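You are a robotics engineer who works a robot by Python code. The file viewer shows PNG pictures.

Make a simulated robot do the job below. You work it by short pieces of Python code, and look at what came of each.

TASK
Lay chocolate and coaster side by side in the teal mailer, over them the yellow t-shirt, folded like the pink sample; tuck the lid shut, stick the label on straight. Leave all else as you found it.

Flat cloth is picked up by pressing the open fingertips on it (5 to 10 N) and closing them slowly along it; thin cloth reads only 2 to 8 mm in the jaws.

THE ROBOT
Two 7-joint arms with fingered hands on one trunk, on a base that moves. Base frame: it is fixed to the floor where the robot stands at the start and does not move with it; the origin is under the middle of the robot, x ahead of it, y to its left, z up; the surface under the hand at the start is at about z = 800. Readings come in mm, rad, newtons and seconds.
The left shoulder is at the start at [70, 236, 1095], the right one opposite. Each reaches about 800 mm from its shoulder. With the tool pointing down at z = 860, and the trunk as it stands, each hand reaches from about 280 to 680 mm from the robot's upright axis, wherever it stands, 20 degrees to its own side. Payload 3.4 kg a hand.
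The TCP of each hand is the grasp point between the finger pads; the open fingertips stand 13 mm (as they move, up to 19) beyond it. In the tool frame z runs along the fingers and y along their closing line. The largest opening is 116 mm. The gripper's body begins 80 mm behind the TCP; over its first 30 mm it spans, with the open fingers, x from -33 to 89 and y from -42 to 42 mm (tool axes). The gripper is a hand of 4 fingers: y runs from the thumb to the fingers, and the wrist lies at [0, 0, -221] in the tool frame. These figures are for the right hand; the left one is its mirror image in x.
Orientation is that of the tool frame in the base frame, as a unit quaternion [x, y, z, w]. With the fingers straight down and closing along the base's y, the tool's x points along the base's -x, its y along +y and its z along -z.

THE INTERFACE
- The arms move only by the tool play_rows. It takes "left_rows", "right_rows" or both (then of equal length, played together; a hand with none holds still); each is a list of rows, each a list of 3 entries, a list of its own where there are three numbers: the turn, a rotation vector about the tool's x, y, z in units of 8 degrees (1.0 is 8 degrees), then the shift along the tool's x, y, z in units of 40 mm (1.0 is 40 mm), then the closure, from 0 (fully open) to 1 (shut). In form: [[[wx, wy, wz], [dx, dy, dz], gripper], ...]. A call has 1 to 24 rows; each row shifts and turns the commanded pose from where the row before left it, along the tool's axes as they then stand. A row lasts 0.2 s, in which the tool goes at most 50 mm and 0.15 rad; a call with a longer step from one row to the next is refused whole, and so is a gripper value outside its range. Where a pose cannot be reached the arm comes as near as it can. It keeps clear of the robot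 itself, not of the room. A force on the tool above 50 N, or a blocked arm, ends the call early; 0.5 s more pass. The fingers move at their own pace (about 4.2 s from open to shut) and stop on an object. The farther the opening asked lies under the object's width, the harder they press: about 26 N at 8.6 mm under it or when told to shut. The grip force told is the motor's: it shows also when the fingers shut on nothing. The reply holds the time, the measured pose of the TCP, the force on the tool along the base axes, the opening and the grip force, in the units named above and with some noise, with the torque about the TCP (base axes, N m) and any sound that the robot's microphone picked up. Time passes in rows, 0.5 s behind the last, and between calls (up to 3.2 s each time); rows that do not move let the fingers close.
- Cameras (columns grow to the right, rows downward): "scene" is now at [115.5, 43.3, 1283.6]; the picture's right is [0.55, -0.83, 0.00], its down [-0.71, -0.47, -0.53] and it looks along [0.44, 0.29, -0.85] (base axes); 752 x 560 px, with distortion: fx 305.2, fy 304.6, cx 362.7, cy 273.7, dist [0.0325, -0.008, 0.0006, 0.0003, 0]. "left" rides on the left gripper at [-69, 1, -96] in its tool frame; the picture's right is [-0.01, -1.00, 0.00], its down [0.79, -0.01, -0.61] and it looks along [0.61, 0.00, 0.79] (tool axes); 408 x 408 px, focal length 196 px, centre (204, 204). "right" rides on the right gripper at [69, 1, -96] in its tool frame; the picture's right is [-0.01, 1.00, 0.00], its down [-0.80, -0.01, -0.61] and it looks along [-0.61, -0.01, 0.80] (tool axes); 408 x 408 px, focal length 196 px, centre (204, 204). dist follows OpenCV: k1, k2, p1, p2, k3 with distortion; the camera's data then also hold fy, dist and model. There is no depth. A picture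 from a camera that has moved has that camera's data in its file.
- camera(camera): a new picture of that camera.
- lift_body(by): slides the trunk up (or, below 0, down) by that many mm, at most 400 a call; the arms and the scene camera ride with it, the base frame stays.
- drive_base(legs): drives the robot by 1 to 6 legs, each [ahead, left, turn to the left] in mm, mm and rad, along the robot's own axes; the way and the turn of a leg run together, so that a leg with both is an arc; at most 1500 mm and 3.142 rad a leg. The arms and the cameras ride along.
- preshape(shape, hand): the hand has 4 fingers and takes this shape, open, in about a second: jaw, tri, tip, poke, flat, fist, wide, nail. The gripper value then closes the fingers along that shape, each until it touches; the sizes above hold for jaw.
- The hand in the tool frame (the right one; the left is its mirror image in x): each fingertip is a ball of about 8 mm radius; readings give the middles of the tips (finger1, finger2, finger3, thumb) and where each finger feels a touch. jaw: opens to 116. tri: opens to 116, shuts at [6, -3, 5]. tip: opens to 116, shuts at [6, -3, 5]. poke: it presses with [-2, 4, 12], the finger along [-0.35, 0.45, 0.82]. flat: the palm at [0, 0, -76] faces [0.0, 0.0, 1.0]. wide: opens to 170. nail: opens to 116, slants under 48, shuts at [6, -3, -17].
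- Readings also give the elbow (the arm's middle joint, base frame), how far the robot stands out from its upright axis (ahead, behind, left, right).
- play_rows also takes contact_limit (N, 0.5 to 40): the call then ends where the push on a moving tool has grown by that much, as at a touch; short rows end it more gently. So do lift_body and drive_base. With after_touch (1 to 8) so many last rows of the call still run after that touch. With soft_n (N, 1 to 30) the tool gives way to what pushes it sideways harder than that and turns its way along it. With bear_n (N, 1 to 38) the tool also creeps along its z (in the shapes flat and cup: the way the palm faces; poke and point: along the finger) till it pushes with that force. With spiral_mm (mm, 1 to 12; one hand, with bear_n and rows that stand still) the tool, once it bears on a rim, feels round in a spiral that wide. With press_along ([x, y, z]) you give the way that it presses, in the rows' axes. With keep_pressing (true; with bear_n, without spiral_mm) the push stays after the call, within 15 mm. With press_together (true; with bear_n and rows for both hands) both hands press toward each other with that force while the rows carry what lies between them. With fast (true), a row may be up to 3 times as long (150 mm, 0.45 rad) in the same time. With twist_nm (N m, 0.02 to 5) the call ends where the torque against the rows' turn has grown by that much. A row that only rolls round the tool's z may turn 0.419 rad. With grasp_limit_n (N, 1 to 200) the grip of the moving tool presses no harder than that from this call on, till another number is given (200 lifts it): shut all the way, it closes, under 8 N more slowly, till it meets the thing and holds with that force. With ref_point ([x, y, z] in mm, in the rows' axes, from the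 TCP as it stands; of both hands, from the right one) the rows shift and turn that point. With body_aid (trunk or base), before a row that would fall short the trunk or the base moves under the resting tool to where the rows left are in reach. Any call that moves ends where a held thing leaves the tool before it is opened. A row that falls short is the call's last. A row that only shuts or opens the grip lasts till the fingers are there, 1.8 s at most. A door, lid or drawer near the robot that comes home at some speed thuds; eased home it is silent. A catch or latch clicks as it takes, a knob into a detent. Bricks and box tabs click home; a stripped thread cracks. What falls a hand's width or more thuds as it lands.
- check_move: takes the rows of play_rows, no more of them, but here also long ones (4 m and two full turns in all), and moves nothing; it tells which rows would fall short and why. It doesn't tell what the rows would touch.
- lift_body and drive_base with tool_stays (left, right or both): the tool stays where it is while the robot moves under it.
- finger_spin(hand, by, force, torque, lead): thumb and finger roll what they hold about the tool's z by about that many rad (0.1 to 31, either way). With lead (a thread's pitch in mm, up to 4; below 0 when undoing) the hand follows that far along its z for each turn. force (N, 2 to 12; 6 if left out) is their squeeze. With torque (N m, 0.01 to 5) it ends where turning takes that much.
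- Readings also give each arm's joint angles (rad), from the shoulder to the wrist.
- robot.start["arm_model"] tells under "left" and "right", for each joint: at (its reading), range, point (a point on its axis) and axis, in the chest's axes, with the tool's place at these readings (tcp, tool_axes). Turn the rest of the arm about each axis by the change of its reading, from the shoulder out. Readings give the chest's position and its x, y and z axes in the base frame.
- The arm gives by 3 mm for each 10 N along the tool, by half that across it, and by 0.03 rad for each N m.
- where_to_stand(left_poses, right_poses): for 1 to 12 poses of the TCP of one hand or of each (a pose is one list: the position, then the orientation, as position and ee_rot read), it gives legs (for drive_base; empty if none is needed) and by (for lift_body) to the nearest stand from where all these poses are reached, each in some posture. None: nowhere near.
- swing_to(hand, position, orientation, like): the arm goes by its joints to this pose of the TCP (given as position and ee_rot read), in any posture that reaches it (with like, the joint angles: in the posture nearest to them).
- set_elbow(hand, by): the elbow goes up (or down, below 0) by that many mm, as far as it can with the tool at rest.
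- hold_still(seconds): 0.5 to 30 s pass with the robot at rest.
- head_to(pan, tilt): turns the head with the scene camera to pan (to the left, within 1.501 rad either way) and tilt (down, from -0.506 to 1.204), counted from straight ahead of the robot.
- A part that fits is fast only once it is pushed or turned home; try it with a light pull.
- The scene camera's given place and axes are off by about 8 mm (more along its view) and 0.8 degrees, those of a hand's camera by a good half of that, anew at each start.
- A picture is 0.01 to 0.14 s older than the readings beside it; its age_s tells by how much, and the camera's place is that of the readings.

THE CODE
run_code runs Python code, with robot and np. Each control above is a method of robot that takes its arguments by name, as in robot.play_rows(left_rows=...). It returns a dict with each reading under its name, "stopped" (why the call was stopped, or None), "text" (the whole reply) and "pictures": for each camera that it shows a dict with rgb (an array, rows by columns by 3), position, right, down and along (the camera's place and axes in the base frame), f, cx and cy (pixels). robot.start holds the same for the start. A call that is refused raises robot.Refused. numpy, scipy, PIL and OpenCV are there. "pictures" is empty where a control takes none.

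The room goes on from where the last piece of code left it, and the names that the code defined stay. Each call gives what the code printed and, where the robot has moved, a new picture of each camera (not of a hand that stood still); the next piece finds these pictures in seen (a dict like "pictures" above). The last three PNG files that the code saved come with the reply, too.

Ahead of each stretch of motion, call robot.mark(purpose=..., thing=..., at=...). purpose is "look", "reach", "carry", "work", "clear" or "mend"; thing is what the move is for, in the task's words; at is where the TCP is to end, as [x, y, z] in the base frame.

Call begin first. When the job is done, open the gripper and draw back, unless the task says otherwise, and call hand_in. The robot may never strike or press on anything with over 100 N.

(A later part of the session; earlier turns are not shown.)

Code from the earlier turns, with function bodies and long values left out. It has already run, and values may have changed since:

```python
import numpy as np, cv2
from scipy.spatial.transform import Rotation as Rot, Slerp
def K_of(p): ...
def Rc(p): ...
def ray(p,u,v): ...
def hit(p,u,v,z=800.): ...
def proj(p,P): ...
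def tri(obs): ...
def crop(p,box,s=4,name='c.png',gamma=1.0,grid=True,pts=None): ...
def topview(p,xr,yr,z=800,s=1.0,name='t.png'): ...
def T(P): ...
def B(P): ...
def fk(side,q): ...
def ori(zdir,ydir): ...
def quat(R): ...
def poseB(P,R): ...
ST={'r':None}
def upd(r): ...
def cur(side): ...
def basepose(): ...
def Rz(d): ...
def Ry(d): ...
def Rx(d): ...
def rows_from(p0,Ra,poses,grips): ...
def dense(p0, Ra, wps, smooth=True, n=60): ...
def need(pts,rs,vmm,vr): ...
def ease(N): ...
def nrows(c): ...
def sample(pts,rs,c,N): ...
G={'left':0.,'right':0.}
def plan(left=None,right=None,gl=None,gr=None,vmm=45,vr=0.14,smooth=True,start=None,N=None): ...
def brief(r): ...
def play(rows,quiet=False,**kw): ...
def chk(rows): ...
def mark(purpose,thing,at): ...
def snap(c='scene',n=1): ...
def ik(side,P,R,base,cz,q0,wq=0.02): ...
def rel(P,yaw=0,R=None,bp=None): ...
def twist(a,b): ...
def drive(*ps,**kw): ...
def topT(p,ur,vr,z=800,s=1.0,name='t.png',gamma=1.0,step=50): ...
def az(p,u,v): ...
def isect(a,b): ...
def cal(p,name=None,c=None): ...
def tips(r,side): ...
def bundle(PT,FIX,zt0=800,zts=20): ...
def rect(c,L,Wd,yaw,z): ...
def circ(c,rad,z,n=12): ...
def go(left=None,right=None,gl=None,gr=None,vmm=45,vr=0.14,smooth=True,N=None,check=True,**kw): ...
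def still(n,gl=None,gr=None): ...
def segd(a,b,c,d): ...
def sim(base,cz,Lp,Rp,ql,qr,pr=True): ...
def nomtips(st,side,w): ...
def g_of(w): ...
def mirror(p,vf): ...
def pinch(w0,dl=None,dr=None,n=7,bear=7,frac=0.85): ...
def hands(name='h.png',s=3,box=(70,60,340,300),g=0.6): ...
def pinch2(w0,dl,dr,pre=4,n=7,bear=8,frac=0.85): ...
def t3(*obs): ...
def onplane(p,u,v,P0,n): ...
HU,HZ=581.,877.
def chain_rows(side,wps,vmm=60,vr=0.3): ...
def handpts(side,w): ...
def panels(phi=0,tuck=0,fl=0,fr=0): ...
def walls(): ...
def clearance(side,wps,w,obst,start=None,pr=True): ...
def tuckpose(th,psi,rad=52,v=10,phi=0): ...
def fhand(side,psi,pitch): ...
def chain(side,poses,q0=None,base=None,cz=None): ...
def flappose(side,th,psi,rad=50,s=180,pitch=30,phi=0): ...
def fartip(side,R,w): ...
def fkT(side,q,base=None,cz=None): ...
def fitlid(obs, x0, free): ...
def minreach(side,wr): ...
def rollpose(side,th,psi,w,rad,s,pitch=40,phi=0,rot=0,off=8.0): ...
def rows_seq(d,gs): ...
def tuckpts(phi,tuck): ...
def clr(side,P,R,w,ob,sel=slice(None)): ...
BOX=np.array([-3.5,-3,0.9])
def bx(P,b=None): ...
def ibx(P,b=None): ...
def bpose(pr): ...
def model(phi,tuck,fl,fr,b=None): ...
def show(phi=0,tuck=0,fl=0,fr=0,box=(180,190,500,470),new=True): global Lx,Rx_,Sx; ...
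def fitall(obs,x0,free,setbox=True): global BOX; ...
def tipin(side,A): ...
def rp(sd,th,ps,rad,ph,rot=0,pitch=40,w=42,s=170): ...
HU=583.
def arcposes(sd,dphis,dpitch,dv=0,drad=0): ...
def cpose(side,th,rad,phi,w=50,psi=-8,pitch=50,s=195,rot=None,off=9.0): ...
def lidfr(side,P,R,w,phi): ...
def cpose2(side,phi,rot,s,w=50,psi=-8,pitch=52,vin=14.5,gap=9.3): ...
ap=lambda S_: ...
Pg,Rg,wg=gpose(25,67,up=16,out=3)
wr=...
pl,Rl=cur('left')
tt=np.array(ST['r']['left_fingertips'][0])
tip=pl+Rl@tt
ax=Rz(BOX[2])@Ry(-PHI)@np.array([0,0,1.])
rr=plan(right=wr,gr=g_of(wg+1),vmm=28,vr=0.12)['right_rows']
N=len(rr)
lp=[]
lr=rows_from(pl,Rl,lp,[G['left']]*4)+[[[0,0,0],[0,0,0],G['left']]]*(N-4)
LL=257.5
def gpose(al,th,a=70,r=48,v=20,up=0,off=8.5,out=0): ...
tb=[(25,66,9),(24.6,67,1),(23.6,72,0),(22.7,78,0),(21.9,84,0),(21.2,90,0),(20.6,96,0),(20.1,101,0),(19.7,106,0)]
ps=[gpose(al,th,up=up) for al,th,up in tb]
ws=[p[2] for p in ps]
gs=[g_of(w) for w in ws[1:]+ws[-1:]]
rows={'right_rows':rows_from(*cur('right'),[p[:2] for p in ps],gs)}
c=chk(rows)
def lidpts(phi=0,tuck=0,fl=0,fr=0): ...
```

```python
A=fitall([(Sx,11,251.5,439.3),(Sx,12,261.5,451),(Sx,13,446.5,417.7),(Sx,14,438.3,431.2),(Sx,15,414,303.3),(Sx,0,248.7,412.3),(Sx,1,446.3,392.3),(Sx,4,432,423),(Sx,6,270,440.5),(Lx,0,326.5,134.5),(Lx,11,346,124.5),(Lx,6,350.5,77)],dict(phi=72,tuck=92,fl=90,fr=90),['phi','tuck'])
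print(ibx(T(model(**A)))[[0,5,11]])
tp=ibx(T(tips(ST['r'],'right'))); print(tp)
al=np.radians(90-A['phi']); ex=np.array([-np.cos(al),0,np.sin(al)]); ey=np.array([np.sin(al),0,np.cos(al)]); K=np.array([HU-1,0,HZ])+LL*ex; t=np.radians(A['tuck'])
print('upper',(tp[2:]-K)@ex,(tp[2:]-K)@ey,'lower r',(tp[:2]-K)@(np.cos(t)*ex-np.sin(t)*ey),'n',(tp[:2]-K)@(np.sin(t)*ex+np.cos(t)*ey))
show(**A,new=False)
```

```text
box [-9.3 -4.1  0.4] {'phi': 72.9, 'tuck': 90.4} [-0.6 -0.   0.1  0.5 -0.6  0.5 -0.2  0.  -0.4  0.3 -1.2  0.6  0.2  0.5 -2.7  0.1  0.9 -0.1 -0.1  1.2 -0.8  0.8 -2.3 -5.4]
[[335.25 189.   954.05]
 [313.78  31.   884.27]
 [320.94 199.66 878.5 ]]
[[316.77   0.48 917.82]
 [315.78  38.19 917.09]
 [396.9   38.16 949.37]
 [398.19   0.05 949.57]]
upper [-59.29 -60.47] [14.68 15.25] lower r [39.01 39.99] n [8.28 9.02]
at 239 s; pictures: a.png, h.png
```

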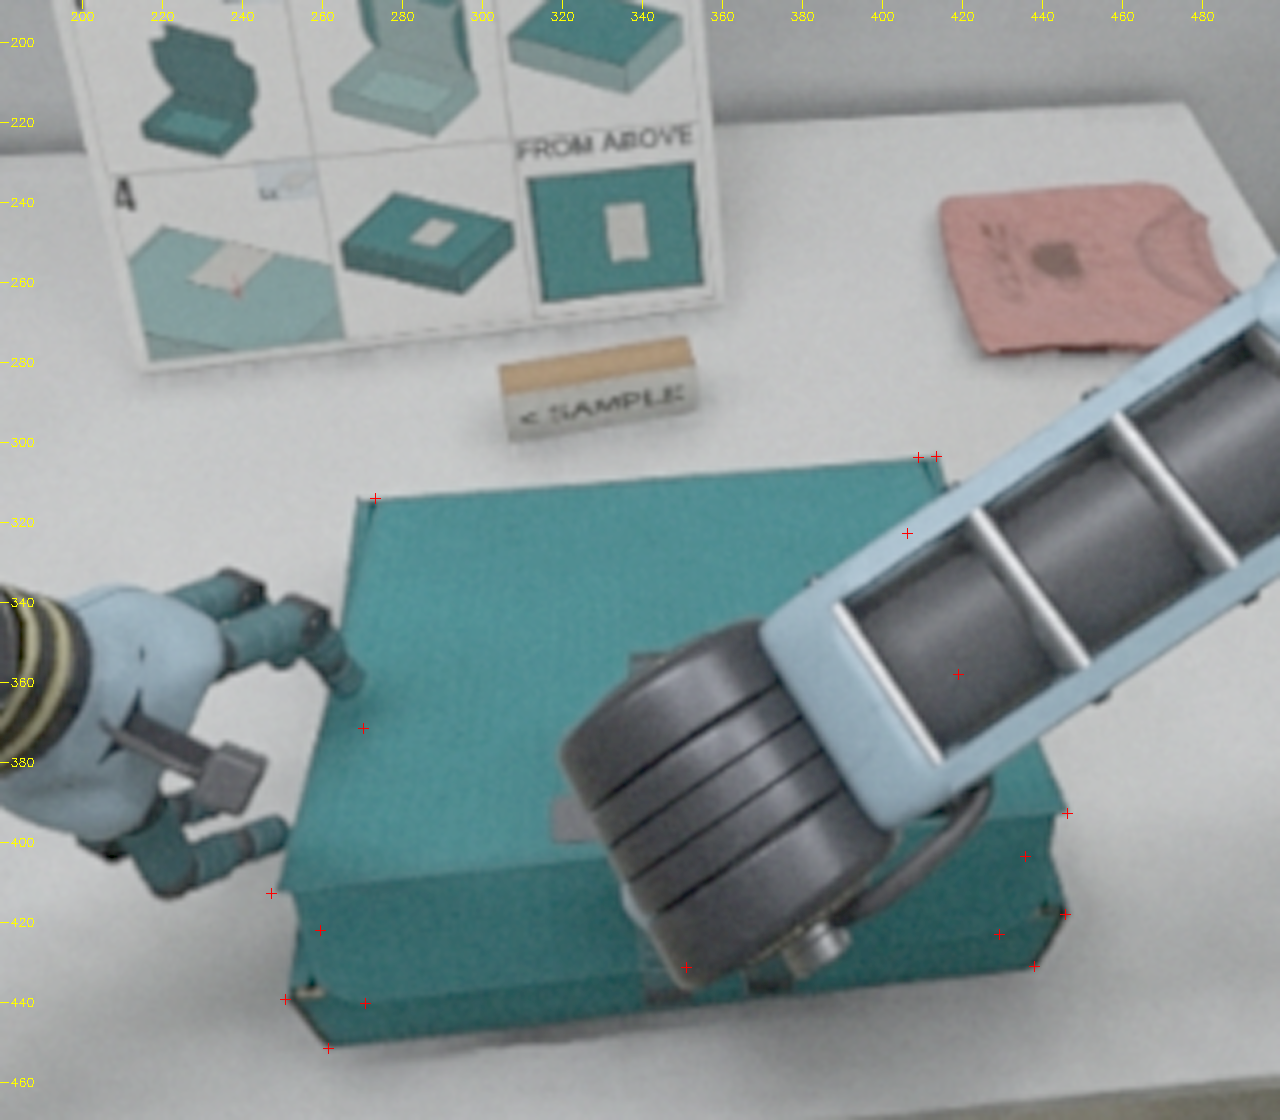

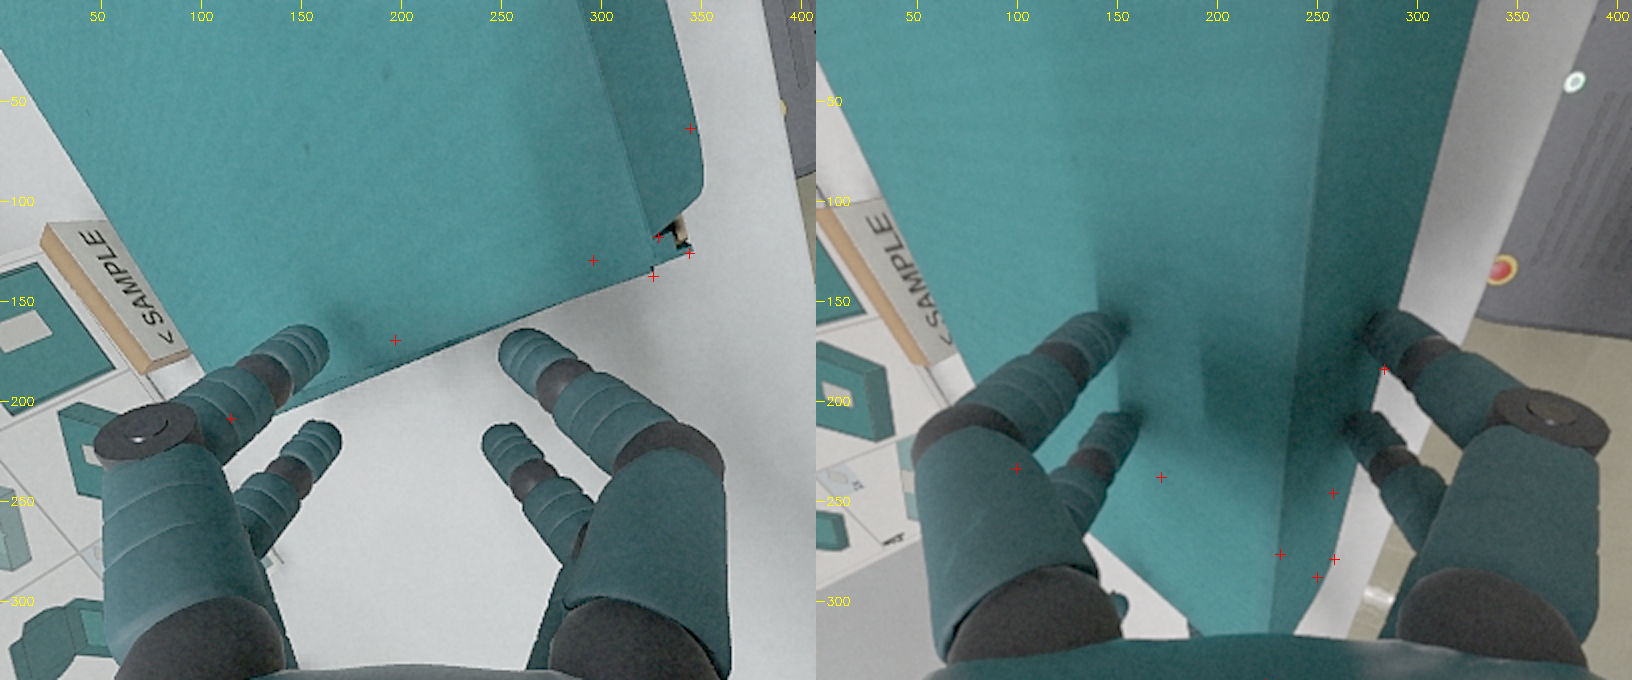

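```python
def lpress(s,up,pitch=82,v=32,al=17.1):
    R=Rz(BOX[2])@fhand('left',0,pitch); a_=np.radians(al)
    C=bx([HU-1-s*np.cos(a_)+8.8*np.sin(a_),v,HZ+s*np.sin(a_)+8.8*np.cos(a_)])
    return C-R@np.array([19,-33,5.])-up*R[:,2],R
Pp,Rp=lpress(20,7); pl,Rl=cur('left'); sl=Slerp([0,1],Rot.from_matrix([Rl,Rp]))
wl=[(pl+[18,22,22],sl(0.15).as_matrix()),(np.array([500,165,965.]),sl(0.6).as_matrix()),(Pp+[-8,25,28],Rp),(Pp,Rp)]
clearance('left',wl,50,bx(np.vstack([panels(72.9,90,90,90),walls()]))); chain('left',wl)
rows=plan(left=wl,vmm=35); c=chk(rows)
```

```text
left [ 4.  7. 10. 13. 17. 21. 22. 20. 18. 22. 27. 31. 32. 33. 33. 33. 32. 32. 30. 27. 24. 19. 15. 11.  7.]
left [413. 221. 965.] [ 1.41  1.22 -1.67  2.2  -1.8   1.02 -2.59] 0.0 0.0 elb [ 173.  521. 1224.]
left [500. 165. 965.] [ 1.46  0.74 -1.63  1.69 -1.65  1.21 -2.4 ] 0.0 0.0 elb [ 275.  438. 1220.]
left [581.  37. 934.] [ 1.4  -0.09 -1.58  0.55 -1.55  1.34 -2.52] 0.0 0.0 elb [ 323.  223. 1199.]
left [589.  12. 906.] [ 1.35 -0.3  -1.6   0.2  -1.52  1.27 -2.66] 6.0 1.8 elb [ 303.  166. 1189.]
12 rows: left hand would fall short: row 11, 12 (row 11: the arm is stretched; short by 4.0 mm and 0.0 rad; the last pose is in reach with the trunk moved by -50.0 mm; with body_aid the robot looks for a place from which the rows are in reach)
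left fingertips at the last pose, as now bent (base frame): [[588.0, 205.0, 905.0], [575.0, 241.0, 899.0], [513.0, 218.0, 899.0], [526.0, 182.0, 904.0]]
at 239 s; pictures: scene
```

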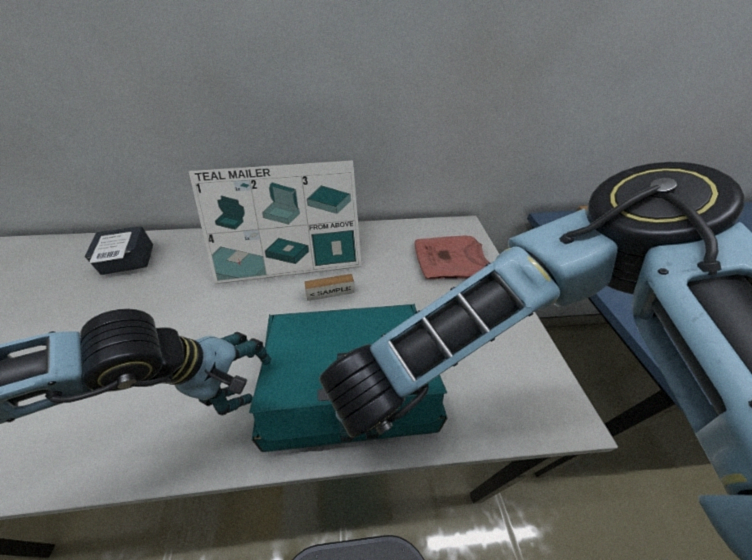

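```python
def lpress(s,up,pitch=78,v=40,al=17.1,rot=18):
    R=Rz(BOX[2])@Ry(-rot)@fhand('left',0,pitch); a_=np.radians(al)
    C=bx([HU-1-s*np.cos(a_)+8.8*np.sin(a_),v,HZ+s*np.sin(a_)+8.8*np.cos(a_)])
    return C-R@np.array([19,-33,5.])+[0,0,up],R
Pp,Rp=lpress(20,4); sl=Slerp([0,1],Rot.from_matrix([Rl,Rp]))
wl=[(pl+[18,22,22],sl(0.15).as_matrix()),(np.array([500,165,968.]),sl(0.6).as_matrix()),(Pp+[-8,25,28],Rp),(Pp,Rp)]
ca=clearance('left',wl,50,bx(np.vstack([panels(72.9,90,90,90),walls()]))); chain('left',wl)
rows=plan(left=wl,vmm=35); c=chk(rows)
if 'every row is in reach' in c['text']:
    mark('reach','teal mailer, to steady it',Pp)
    play(rows)
    dn=cur('left')[1].T@np.array([0,0,-1.])
    mark('work','teal mailer, to steady it',Pp-[0,0,5])
    play(still(4,gl=G['left']),bear_n=6,keep_pressing=True,press_along=[float(x) for x in dn])
    show(72.9,90.4,90,90)
```

```text
left [ 4.  7. 10. 13. 17. 20. 21. 18. 17. 20. 25. 29. 30. 31. 31. 30. 30. 29. 27. 25. 21. 17. 13.  9.  5.]
left [413. 221. 965.] [ 1.4   1.26 -1.67  2.23 -1.85  0.97 -2.59] 0.0 0.0 elb [ 164.  525. 1224.]
left [500. 165. 968.] [ 1.43  0.86 -1.63  1.88 -1.84  1.05 -2.31] 0.0 0.0 elb [ 253.  463. 1216.]
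left [577.  44. 942.] [ 1.39  0.29 -1.63  1.27 -1.86  1.08 -2.12] 0.0 0.0 elb [ 322.  325. 1197.]
left [585.  19. 914.] [ 1.35  0.16 -1.64  1.11 -1.87  1.03 -2.15] 0.0 0.0 elb [ 323.  291. 1183.]
11 rows: every row is in reach
left fingertips at the last pose, as now bent (base frame): [[580.0, 210.0, 924.0], [569.0, 246.0, 916.0], [511.0, 224.0, 895.0], [521.0, 188.0, 903.0]]
t 241.7 stopped None base [-9.38 38.08  0.01] chest z 1245.2
  left [584.85  18.46 914.3 ] z [ 0.3  -0.2  -0.93] y [0.95 0.01 0.31] F [-1.74  1.37  2.  ] w 49.8 gf 0.1 q [1.346, 0.175, -1.637, 1.143, -1.897, 1.042, -2.124] elb [ 326.  295. 1182.]
  right [345.77  13.6  938.3 ] z [ 0.36  0.   -0.93] y [-0.93  0.   -0.36] F [-0.44  0.26  1.7 ] w 70.6 gf 0.1 q [1.74, 0.3, -2.053, 2.229, -2.075, 1.286, 2.058] elb [ 330. -253. 1278.]
   > left_touch: [-, -, [23.2, -34.4, 13.8], -]
   > right_touch: [[17.3, 36.4, 8.7], [-19.1, 38.0, 8.7], -, -]
   > left joints allow a turn about the tool's z of: [0.873, -5.585]
t 243.2 stopped None base [-9.38 38.08  0.01] chest z 1245.2
  left [584.08  18.1  912.9 ] z [ 0.3  -0.2  -0.93] y [0.95 0.   0.31] F [-1.59  0.9   6.6 ] w 49.7 gf 0.0 q [1.344, 0.171, -1.639, 1.138, -1.897, 1.042, -2.126] elb [ 327.  294. 1182.]
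  right [345.64  13.54 938.5 ] z [ 0.36  0.   -0.93] y [-0.93  0.   -0.36] F [-0.6   0.11  1.6 ] w 71.2 gf 0.1 q [1.74, 0.3, -2.051, 2.227, -2.073, 1.285, 2.056] elb [ 330. -253. 1278.]
   > left_mean force: [-1.96, 0.44, 4.39]
   > left_still pressing with: 6
   > left_touch: [-, -, [23.0, -34.4, 13.3], -]
   > right_mean force: [-0.42, 0.02, 1.64]
   > right_touch: [[18.2, 38.1, 9.2], [-18.5, 37.9, 8.3], -, -]
   > left joints allow a turn about the tool's z of: [0.873, -5.585]
at 243 s; pictures: scene, left, a.png, h.png
```

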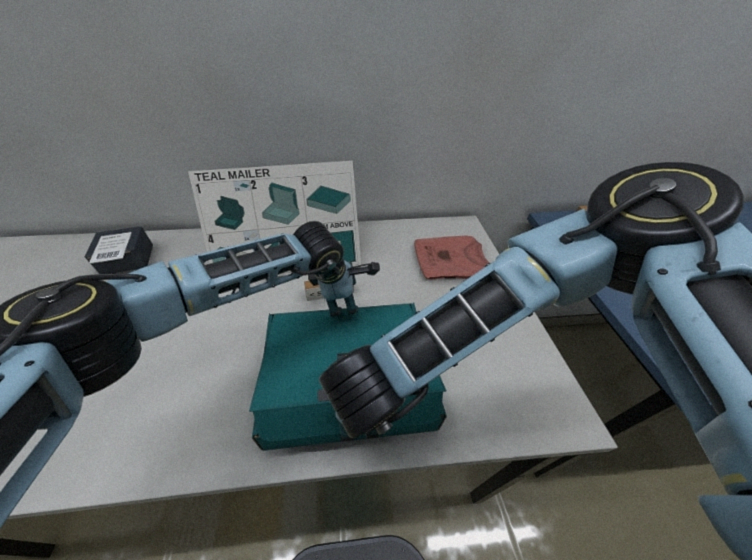

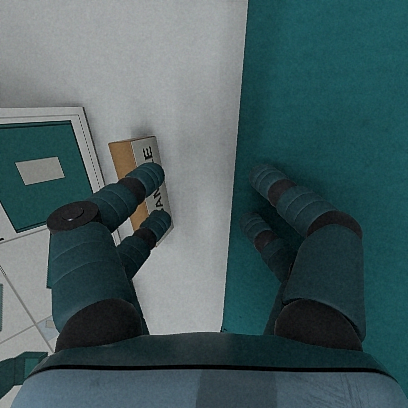

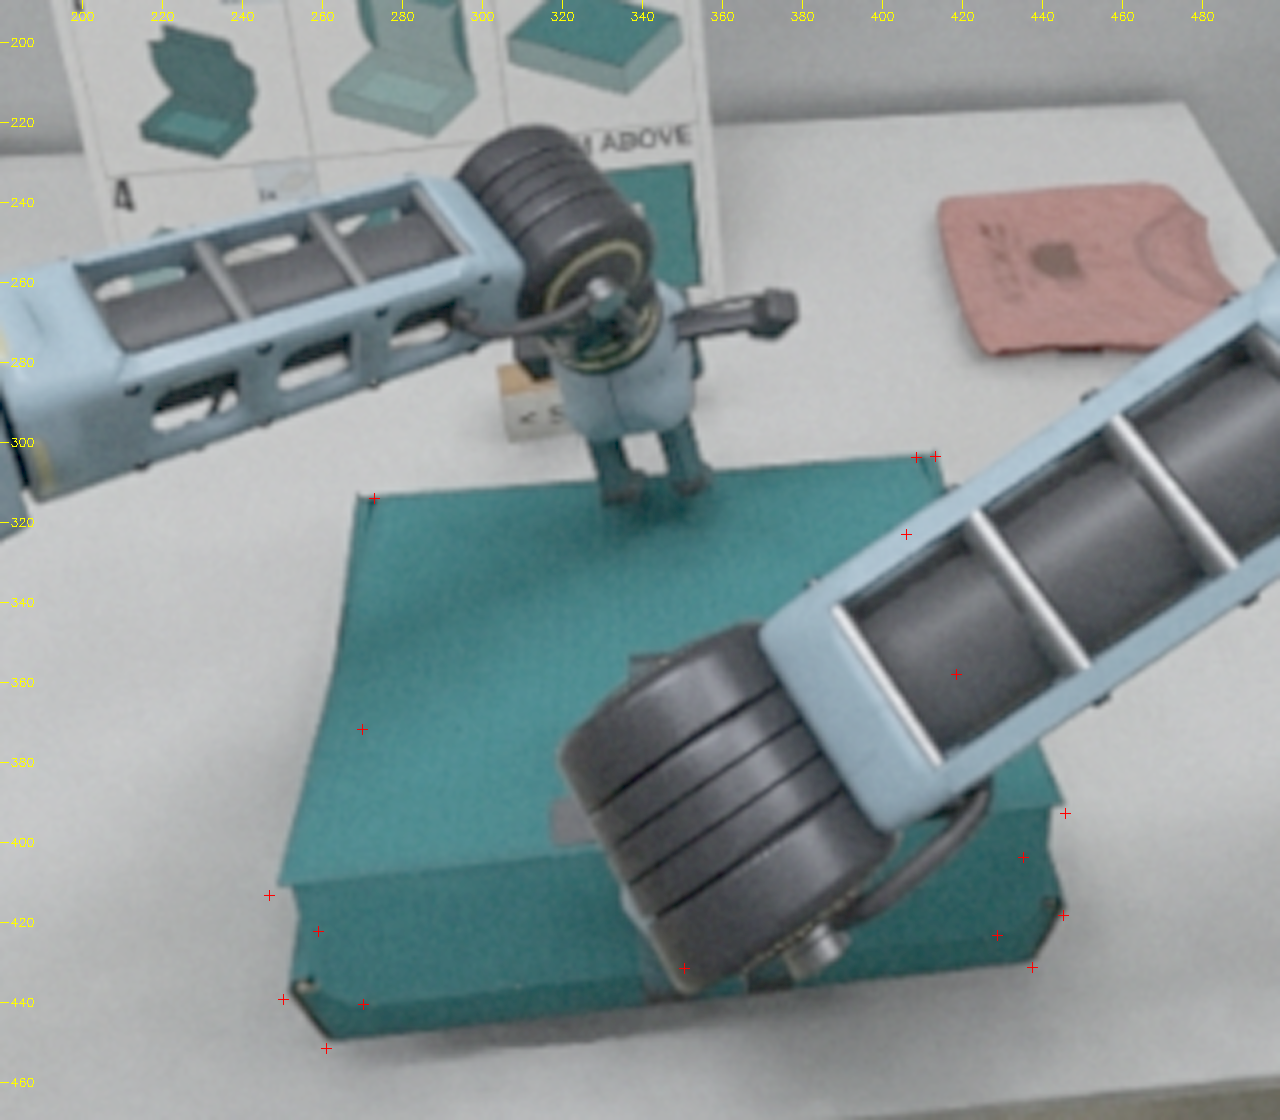

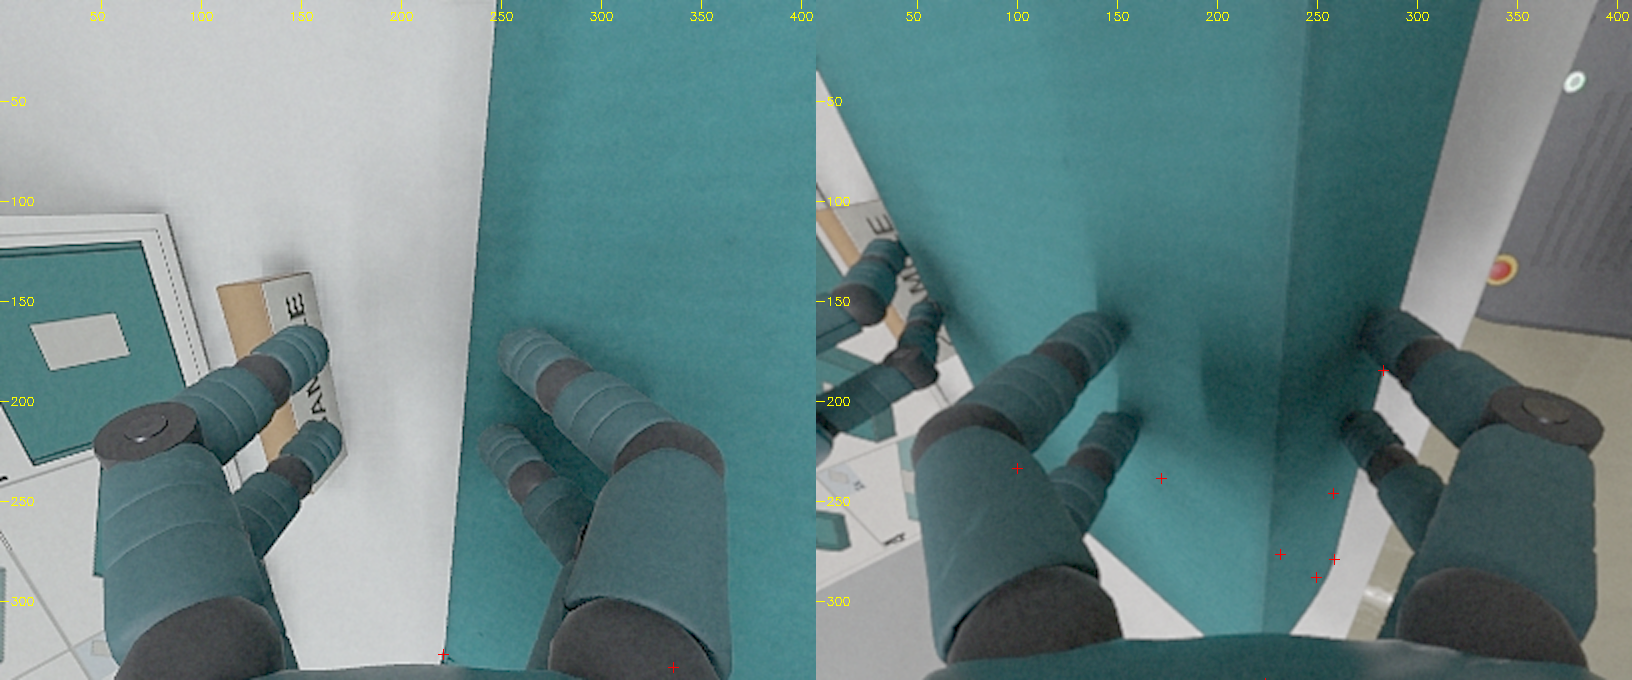

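```python
crop(Sx,(240,400,300,460),12,'b.png',0.45); crop(Sx,(400,380,460,440),12,'c.png',0.45)
```

```text
at 243 s; pictures: b.png, c.png
```

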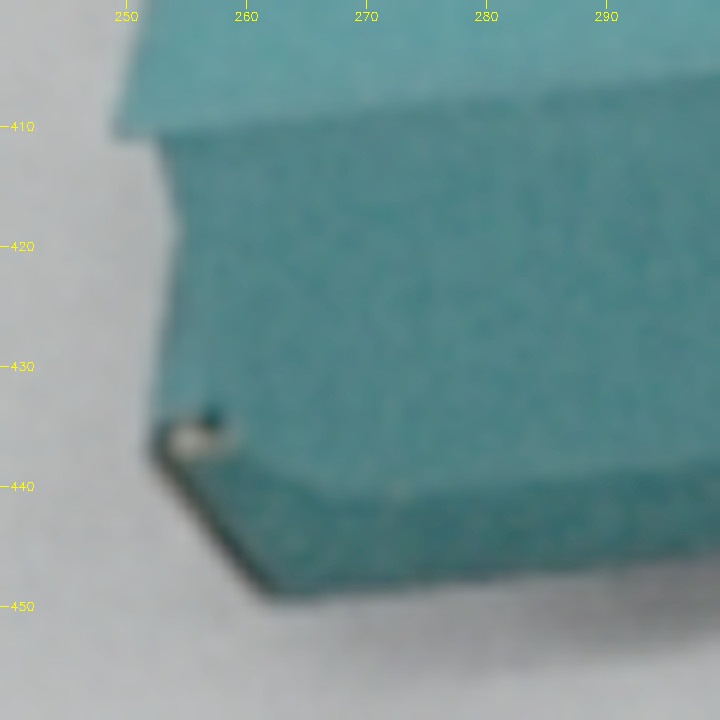

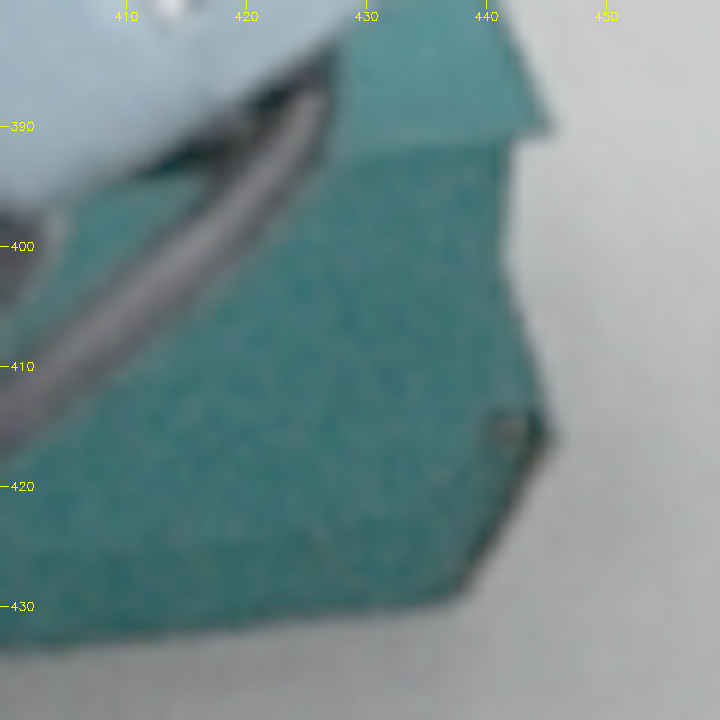

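```python
A=fitall([(Sx,11,251.7,437.5),(Sx,12,262,449.7),(Sx,13,445.8,415.8),(Sx,14,437.8,429.2),(Sx,15,413.7,303),(Sx,0,248.7,411.2),(Sx,1,445.7,390.3),(Sx,4,432,423.7),(Sx,6,270,441.2)],dict(phi=72,tuck=88,fl=90,fr=90),['phi','tuck'])
def tuckstate(A):
    print(ibx(T(model(**A)))[[0,5,11]])
    tp=ibx(T(tips(ST['r'],'right'))); print(tp)
    al=np.radians(90-A['phi']); ex=np.array([-np.cos(al),0,np.sin(al)]); ey=np.array([np.sin(al),0,np.cos(al)]); K=np.array([HU-1,0,HZ])+LL*ex; t=np.radians(A['tuck'])
    print('upper',(tp[2:]-K)@ex,(tp[2:]-K)@ey,'lower r',(tp[:2]-K)@(np.cos(t)*ex-np.sin(t)*ey),'n',(tp[:2]-K)@(np.sin(t)*ex+np.cos(t)*ey))
tuckstate(A)
def lowtip(al,th,r,off=8.5):
    A_=np.radians(al); t=np.radians(th); ex=np.array([-np.cos(A_),0,np.sin(A_)]); ey=np.array([np.sin(A_),0,np.cos(A_)]); K=np.array([HU-1,19,HZ])+LL*ex
    return K+r*(np.cos(t)*ex-np.sin(t)*ey)+off*(np.sin(t)*ex+np.cos(t)*ey)
for al,th in ((17.3,95),(17.3,104),(15,104),(13,103),(12,101)): print(al,th,lowtip(al,th,38),lowtip(al,th,72,1.5))
```

```text
box [-6.1 -5.6  0.6] {'phi': 72.6, 'tuck': 85.5} [ 0.1 -0.   0.4  0.2 -0.1  0.4  0.3  0.1 -0.3 -0.5 -0.5 -0.6  0.7 -0.1 -1.5  0.2  0.9  0.5]
[[335.63 189.   955.25]
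 [308.01  31.   887.76]
 [320.94 199.66 878.5 ]]
[[312.67   2.3  918.29]
 [311.96  39.31 918.  ]
 [392.98  38.91 949.68]
 [393.78   1.   949.48]]
upper [-55.4  -56.22] [12.84 12.88] lower r [41.94 42.48] n [8.57 9.13]
17.3 95 [319.75  19.   918.26] [319.35  19.   883.55]
17.3 104 [325.48  19.   916.13] [330.51  19.   881.78]
15 104 [324.11  19.   905.8 ] [330.52  19.   871.68]
13 103 [322.6   19.   896.92] [329.6   19.   862.92]
12 101 [320.97  19.   892.69] [327.37  19.   858.57]
at 243 s; pictures: none, as the robot has not moved
```

```python
from scipy.optimize import brentq
def gp2(al,th,r,w,nu=10.0,out=0):
    A_=np.radians(al); ex=np.array([-np.cos(A_),0,np.sin(A_)]); ey=np.array([np.sin(A_),0,np.cos(A_)]); K=np.array([HU-1,20.4,HZ])+LL*ex
    Lw=lowtip(al,th,r,8.5+out); Lw[1]=20.4
    a=brentq(lambda a:np.linalg.norm(Lw-(K-a*ex+nu*ey))-(w+16),10,140); U=K-a*ex+nu*ey
    y=(Lw-U)/(w+16); x=np.array([0,-1.,0]); z=np.cross(x,y)
    return bpose(((U+Lw)/2-5*z,np.stack([x,y,z],1)))
print(cur('right')[0],gp2(17.4,85.5,42,71,12.9)[0])
wr=[gp2(17.6,96,41,71,12),gp2(17.7,108,40,71,11)]; print([w[0] for w in wr])
mark('work','tuck flap and lid',wr[-1][0])
go(right=wr,vmm=4,contact_limit=12)
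show(72.3,105,90,90)
crop(Sx,(240,400,300,460),12,'b.png',0.45)
```

```text
[345.64  13.54 938.5 ] [345.57  13.83 938.5 ]
[array([353.02,  13.9 , 936.31]), array([362.03,  13.99, 933.95])]
6 rows: every row is in reach
right fingertips at the last pose, as now bent (base frame): [[305.0, 106.0, 915.0], [292.0, 141.0, 915.0], [369.0, 170.0, 943.0], [382.0, 135.0, 943.0]]
t 245.1 stopped None base [-9.38 38.08  0.01] chest z 1245.1
  left [585.48  18.13 913.8 ] z [ 0.3  -0.2  -0.93] y [0.95 0.01 0.31] F [1.29 0.92 5.1 ] w 50.0 gf 0.2 q [1.346, 0.171, -1.637, 1.136, -1.897, 1.04, -2.128] elb [ 327.  294. 1182.]
  right [360.98  13.61 933.8 ] z [ 0.32  0.   -0.95] y [-0.95 -0.01 -0.32] F [-4.48  0.56  0.6 ] w 70.8 gf 0.0 q [1.733, 0.323, -2.044, 2.155, -2.011, 1.237, 1.939] elb [ 329. -259. 1275.]
   > left_still pressing with: 6
   > left_touch: [-, -, [22.4, -35.0, 13.5], -]
   > right_touch: [[19.0, 38.0, 7.3], [-18.1, 38.0, 7.2], -, -]
   > right joints allow a turn about the tool's z of: [1.745, -5.061]
at 245 s; pictures: scene, right, a.png, h.png, b.png
```

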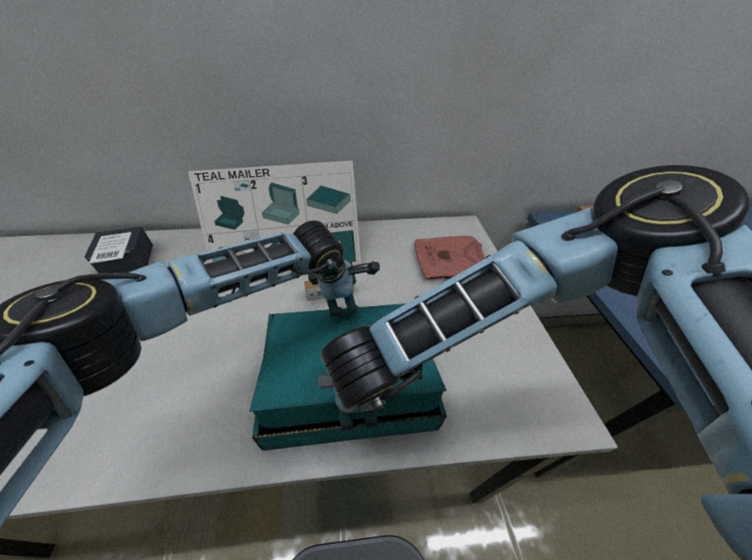

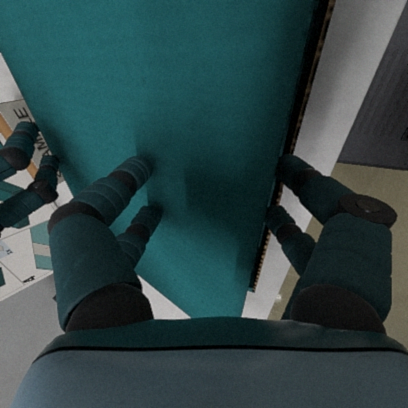

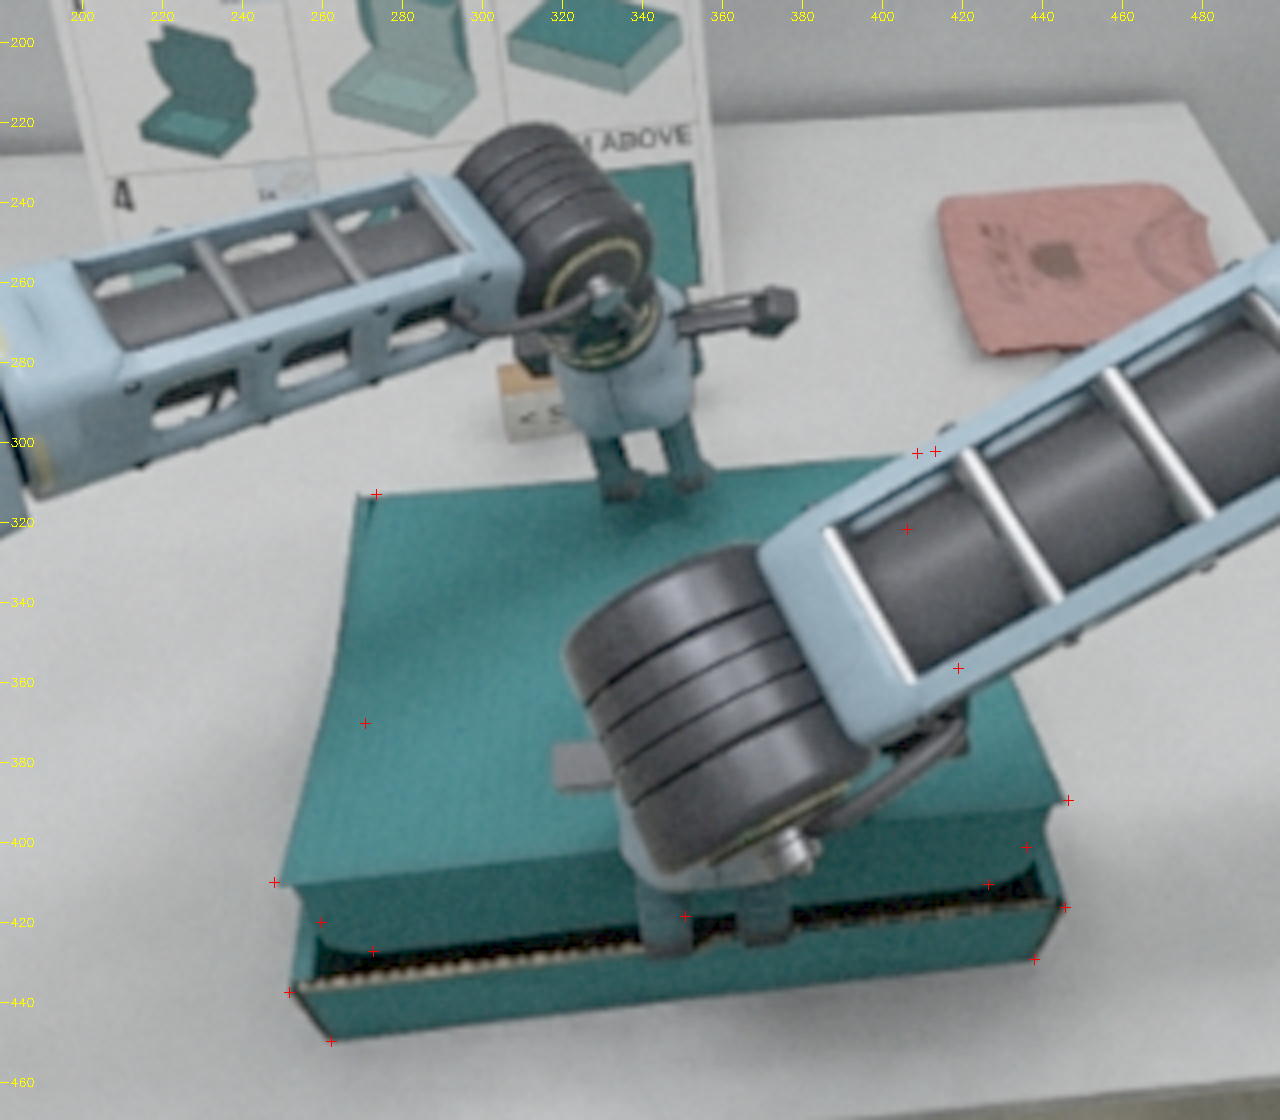

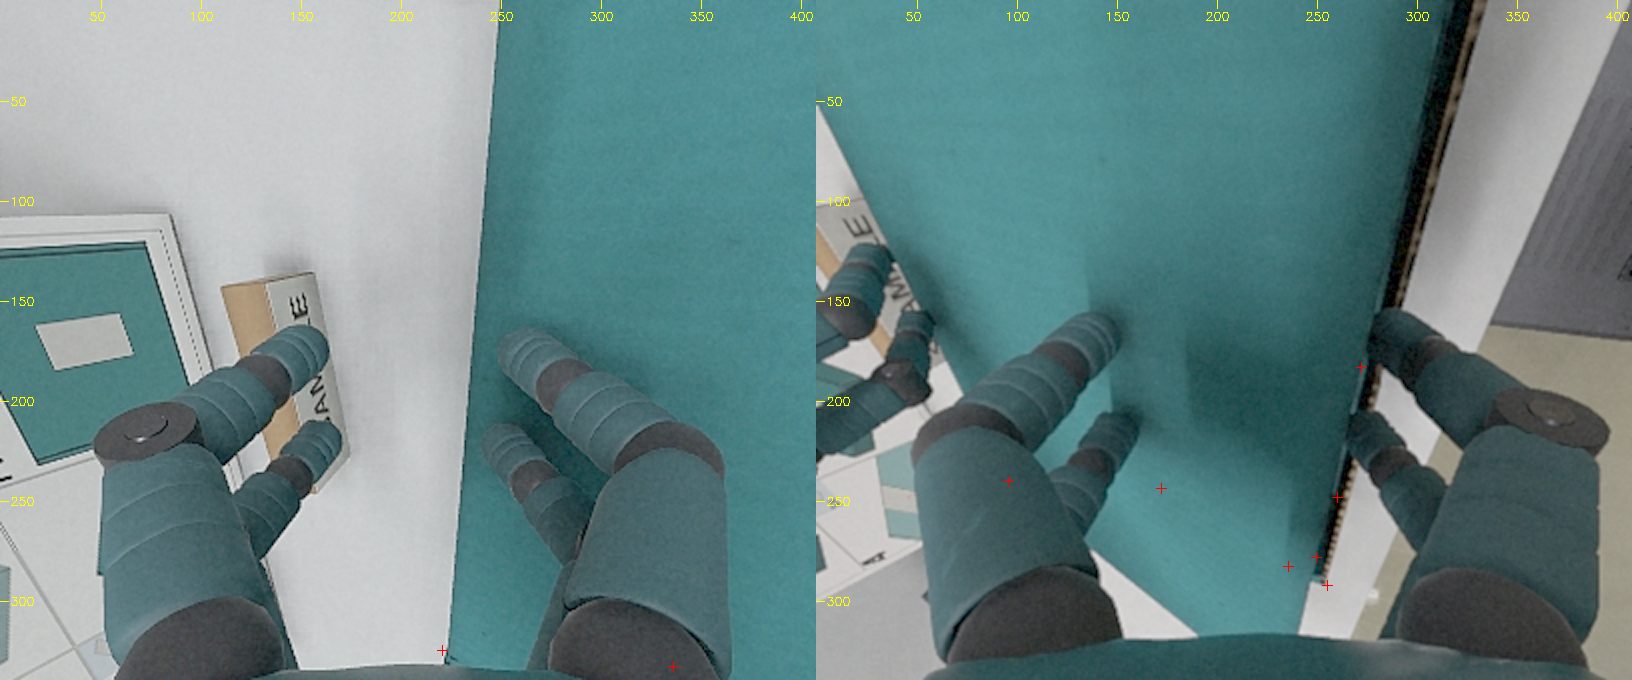

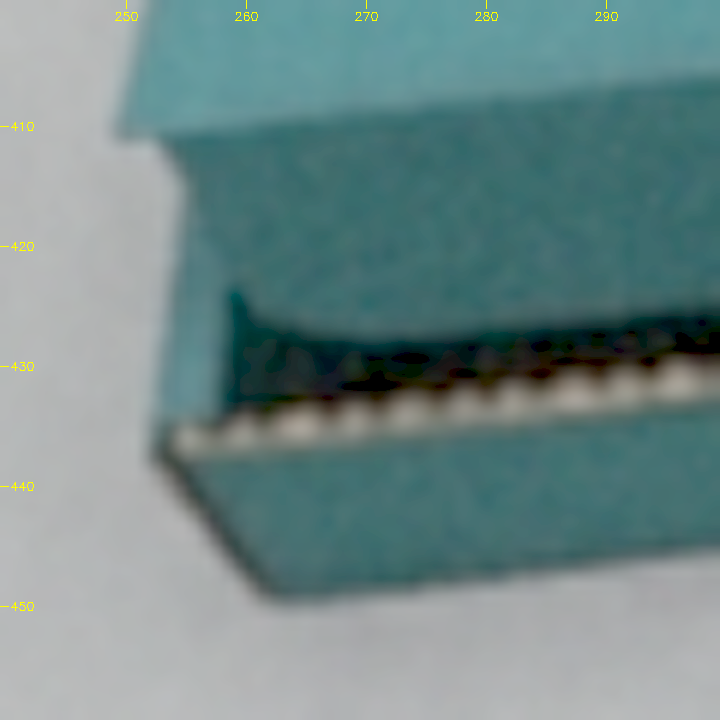

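```python
tuckstate(dict(phi=72.3,tuck=105,fl=90,fr=90))
def upose(al,tilt,a,w=71,nu=10.5,v=20.4):
    A_=np.radians(al); ex=np.array([-np.cos(A_),0,np.sin(A_)]); ey=np.array([np.sin(A_),0,np.cos(A_)]); U=np.array([HU-1,v,HZ])+(LL-a)*ex+nu*ey
    t=np.radians(tilt); z=np.array([np.sin(t),0,-np.cos(t)]); x=np.array([0,-1.,0]); y=np.cross(z,x)
    return bpose((U+(w/2+8)*y-5*z,np.stack([x,y,z],1)))
w12=[gp2(15,107,40,71,10.8),gp2(12.5,106,40,71,10.5)]
for P,R in w12: print(ibx(P+R@[0,43.5,5]),ibx(P+R@[0,-43.5,5]),np.degrees(np.arcsin(R[0,2])))
w3=[upose(al,ti,a) for al,ti,a in ((10.5,17,73),(8,10,72),(5,4,71),(2.5,0,70.5),(0,-1,70))]
for P,R in w3: print(ibx(P+R@[0,43.5,5]),ibx(P+R@[0,-43.5,5]))
rows=plan(right=w12+w3,vmm=6,vr=0.07); c=chk(rows)
```

```text
[[336.04 189.   956.55]
 [331.8   31.   883.44]
 [320.94 199.66 878.5 ]]
[[327.29   1.6  915.66]
 [326.79  38.41 915.9 ]
 [408.58  39.44 942.8 ]
 [409.87   1.54 942.73]]
upper [-72.28 -73.54] [ 9.96 10.28] lower r [40.03 39.82] n [7.52 8.03]
[326.18  20.4  903.37] [407.22  20.4  935.01] 21.325260118178576
[324.56  20.4  892.29] [404.27  20.4  927.16] 23.625961419476063
[319.3   20.4  895.51] [402.5   20.4  920.95]
[314.09  20.4  898.11] [399.77  20.4  913.21]
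[310.34  20.4  897.65] [397.12  20.4  903.71]
[308.64  20.4  895.65] [395.64  20.4  895.65]
[307.51  20.4  889.02] [394.5  20.4 887.5]
13 rows: every row is in reach
right fingertips at the last pose, as now bent (base frame): [[287.0, 100.0, 889.0], [273.0, 135.0, 890.0], [355.0, 166.0, 888.0], [368.0, 130.0, 887.0]]
at 245 s; pictures: scene
```

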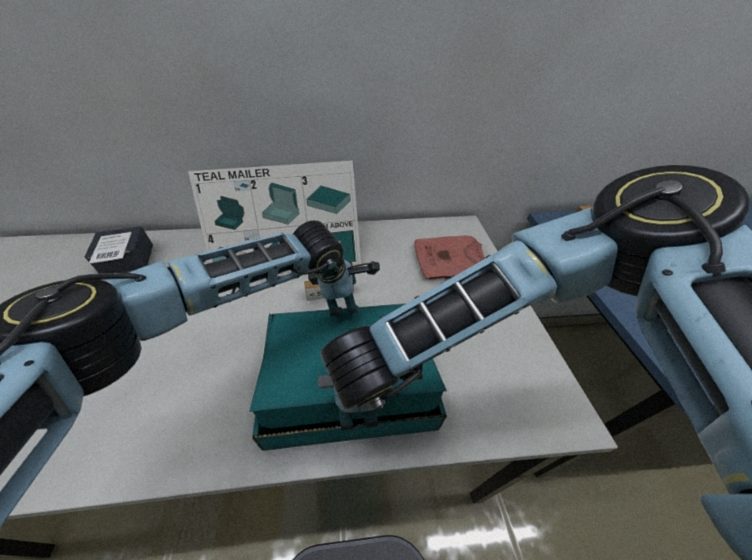

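```python
mark('work','lid, tucked shut',w3[-1][0])
play(rows,contact_limit=18)
show(90,90,90,90)
print(ibx(T(tips(ST['r'],'right'))),ibx(T(tips(ST['r'],'left'))))
```

```text
t 248.4 stopped None base [-9.38 38.08  0.01] chest z 1240.7
  left [584.4   18.09 910.3 ] z [ 0.3  -0.2  -0.93] y [0.95 0.01 0.31] F [-1.18 -0.32  4.3 ] w 51.0 gf 0.1 q [1.347, 0.176, -1.637, 1.147, -1.897, 1.044, -2.122] elb [ 327.  296. 1178.]
  right [346.61  14.47 893.8 ] z [-0.01  0.   -1.  ] y [-1.   -0.01  0.01] F [ 0.28 -0.1   2.8 ] w 67.1 gf 0.1 q [1.623, 0.34, -2.018, 1.936, -1.676, 1.148, 1.599] elb [ 330. -263. 1242.]
   > left_still pressing with: 6
   > left_touch: [-, -, [22.9, -39.7, 12.5], -]
   > right_touch: [-, -, [-16.3, -46.9, 12.8], [20.3, -46.2, 12.9]]
   > right joints allow a turn about the tool's z of: [1.396, -4.538]
[[309.1    2.2  890.15]
 [310.68  39.3  890.55]
 [396.17  40.79 888.75]
 [394.19   2.78 889.05]] [[621.88   2.91 920.57]
 [624.04  39.52 912.74]
 [558.86  39.68 891.04]
 [559.66   4.18 898.82]]
at 248 s; pictures: scene, right, left, a.png, h.png
```

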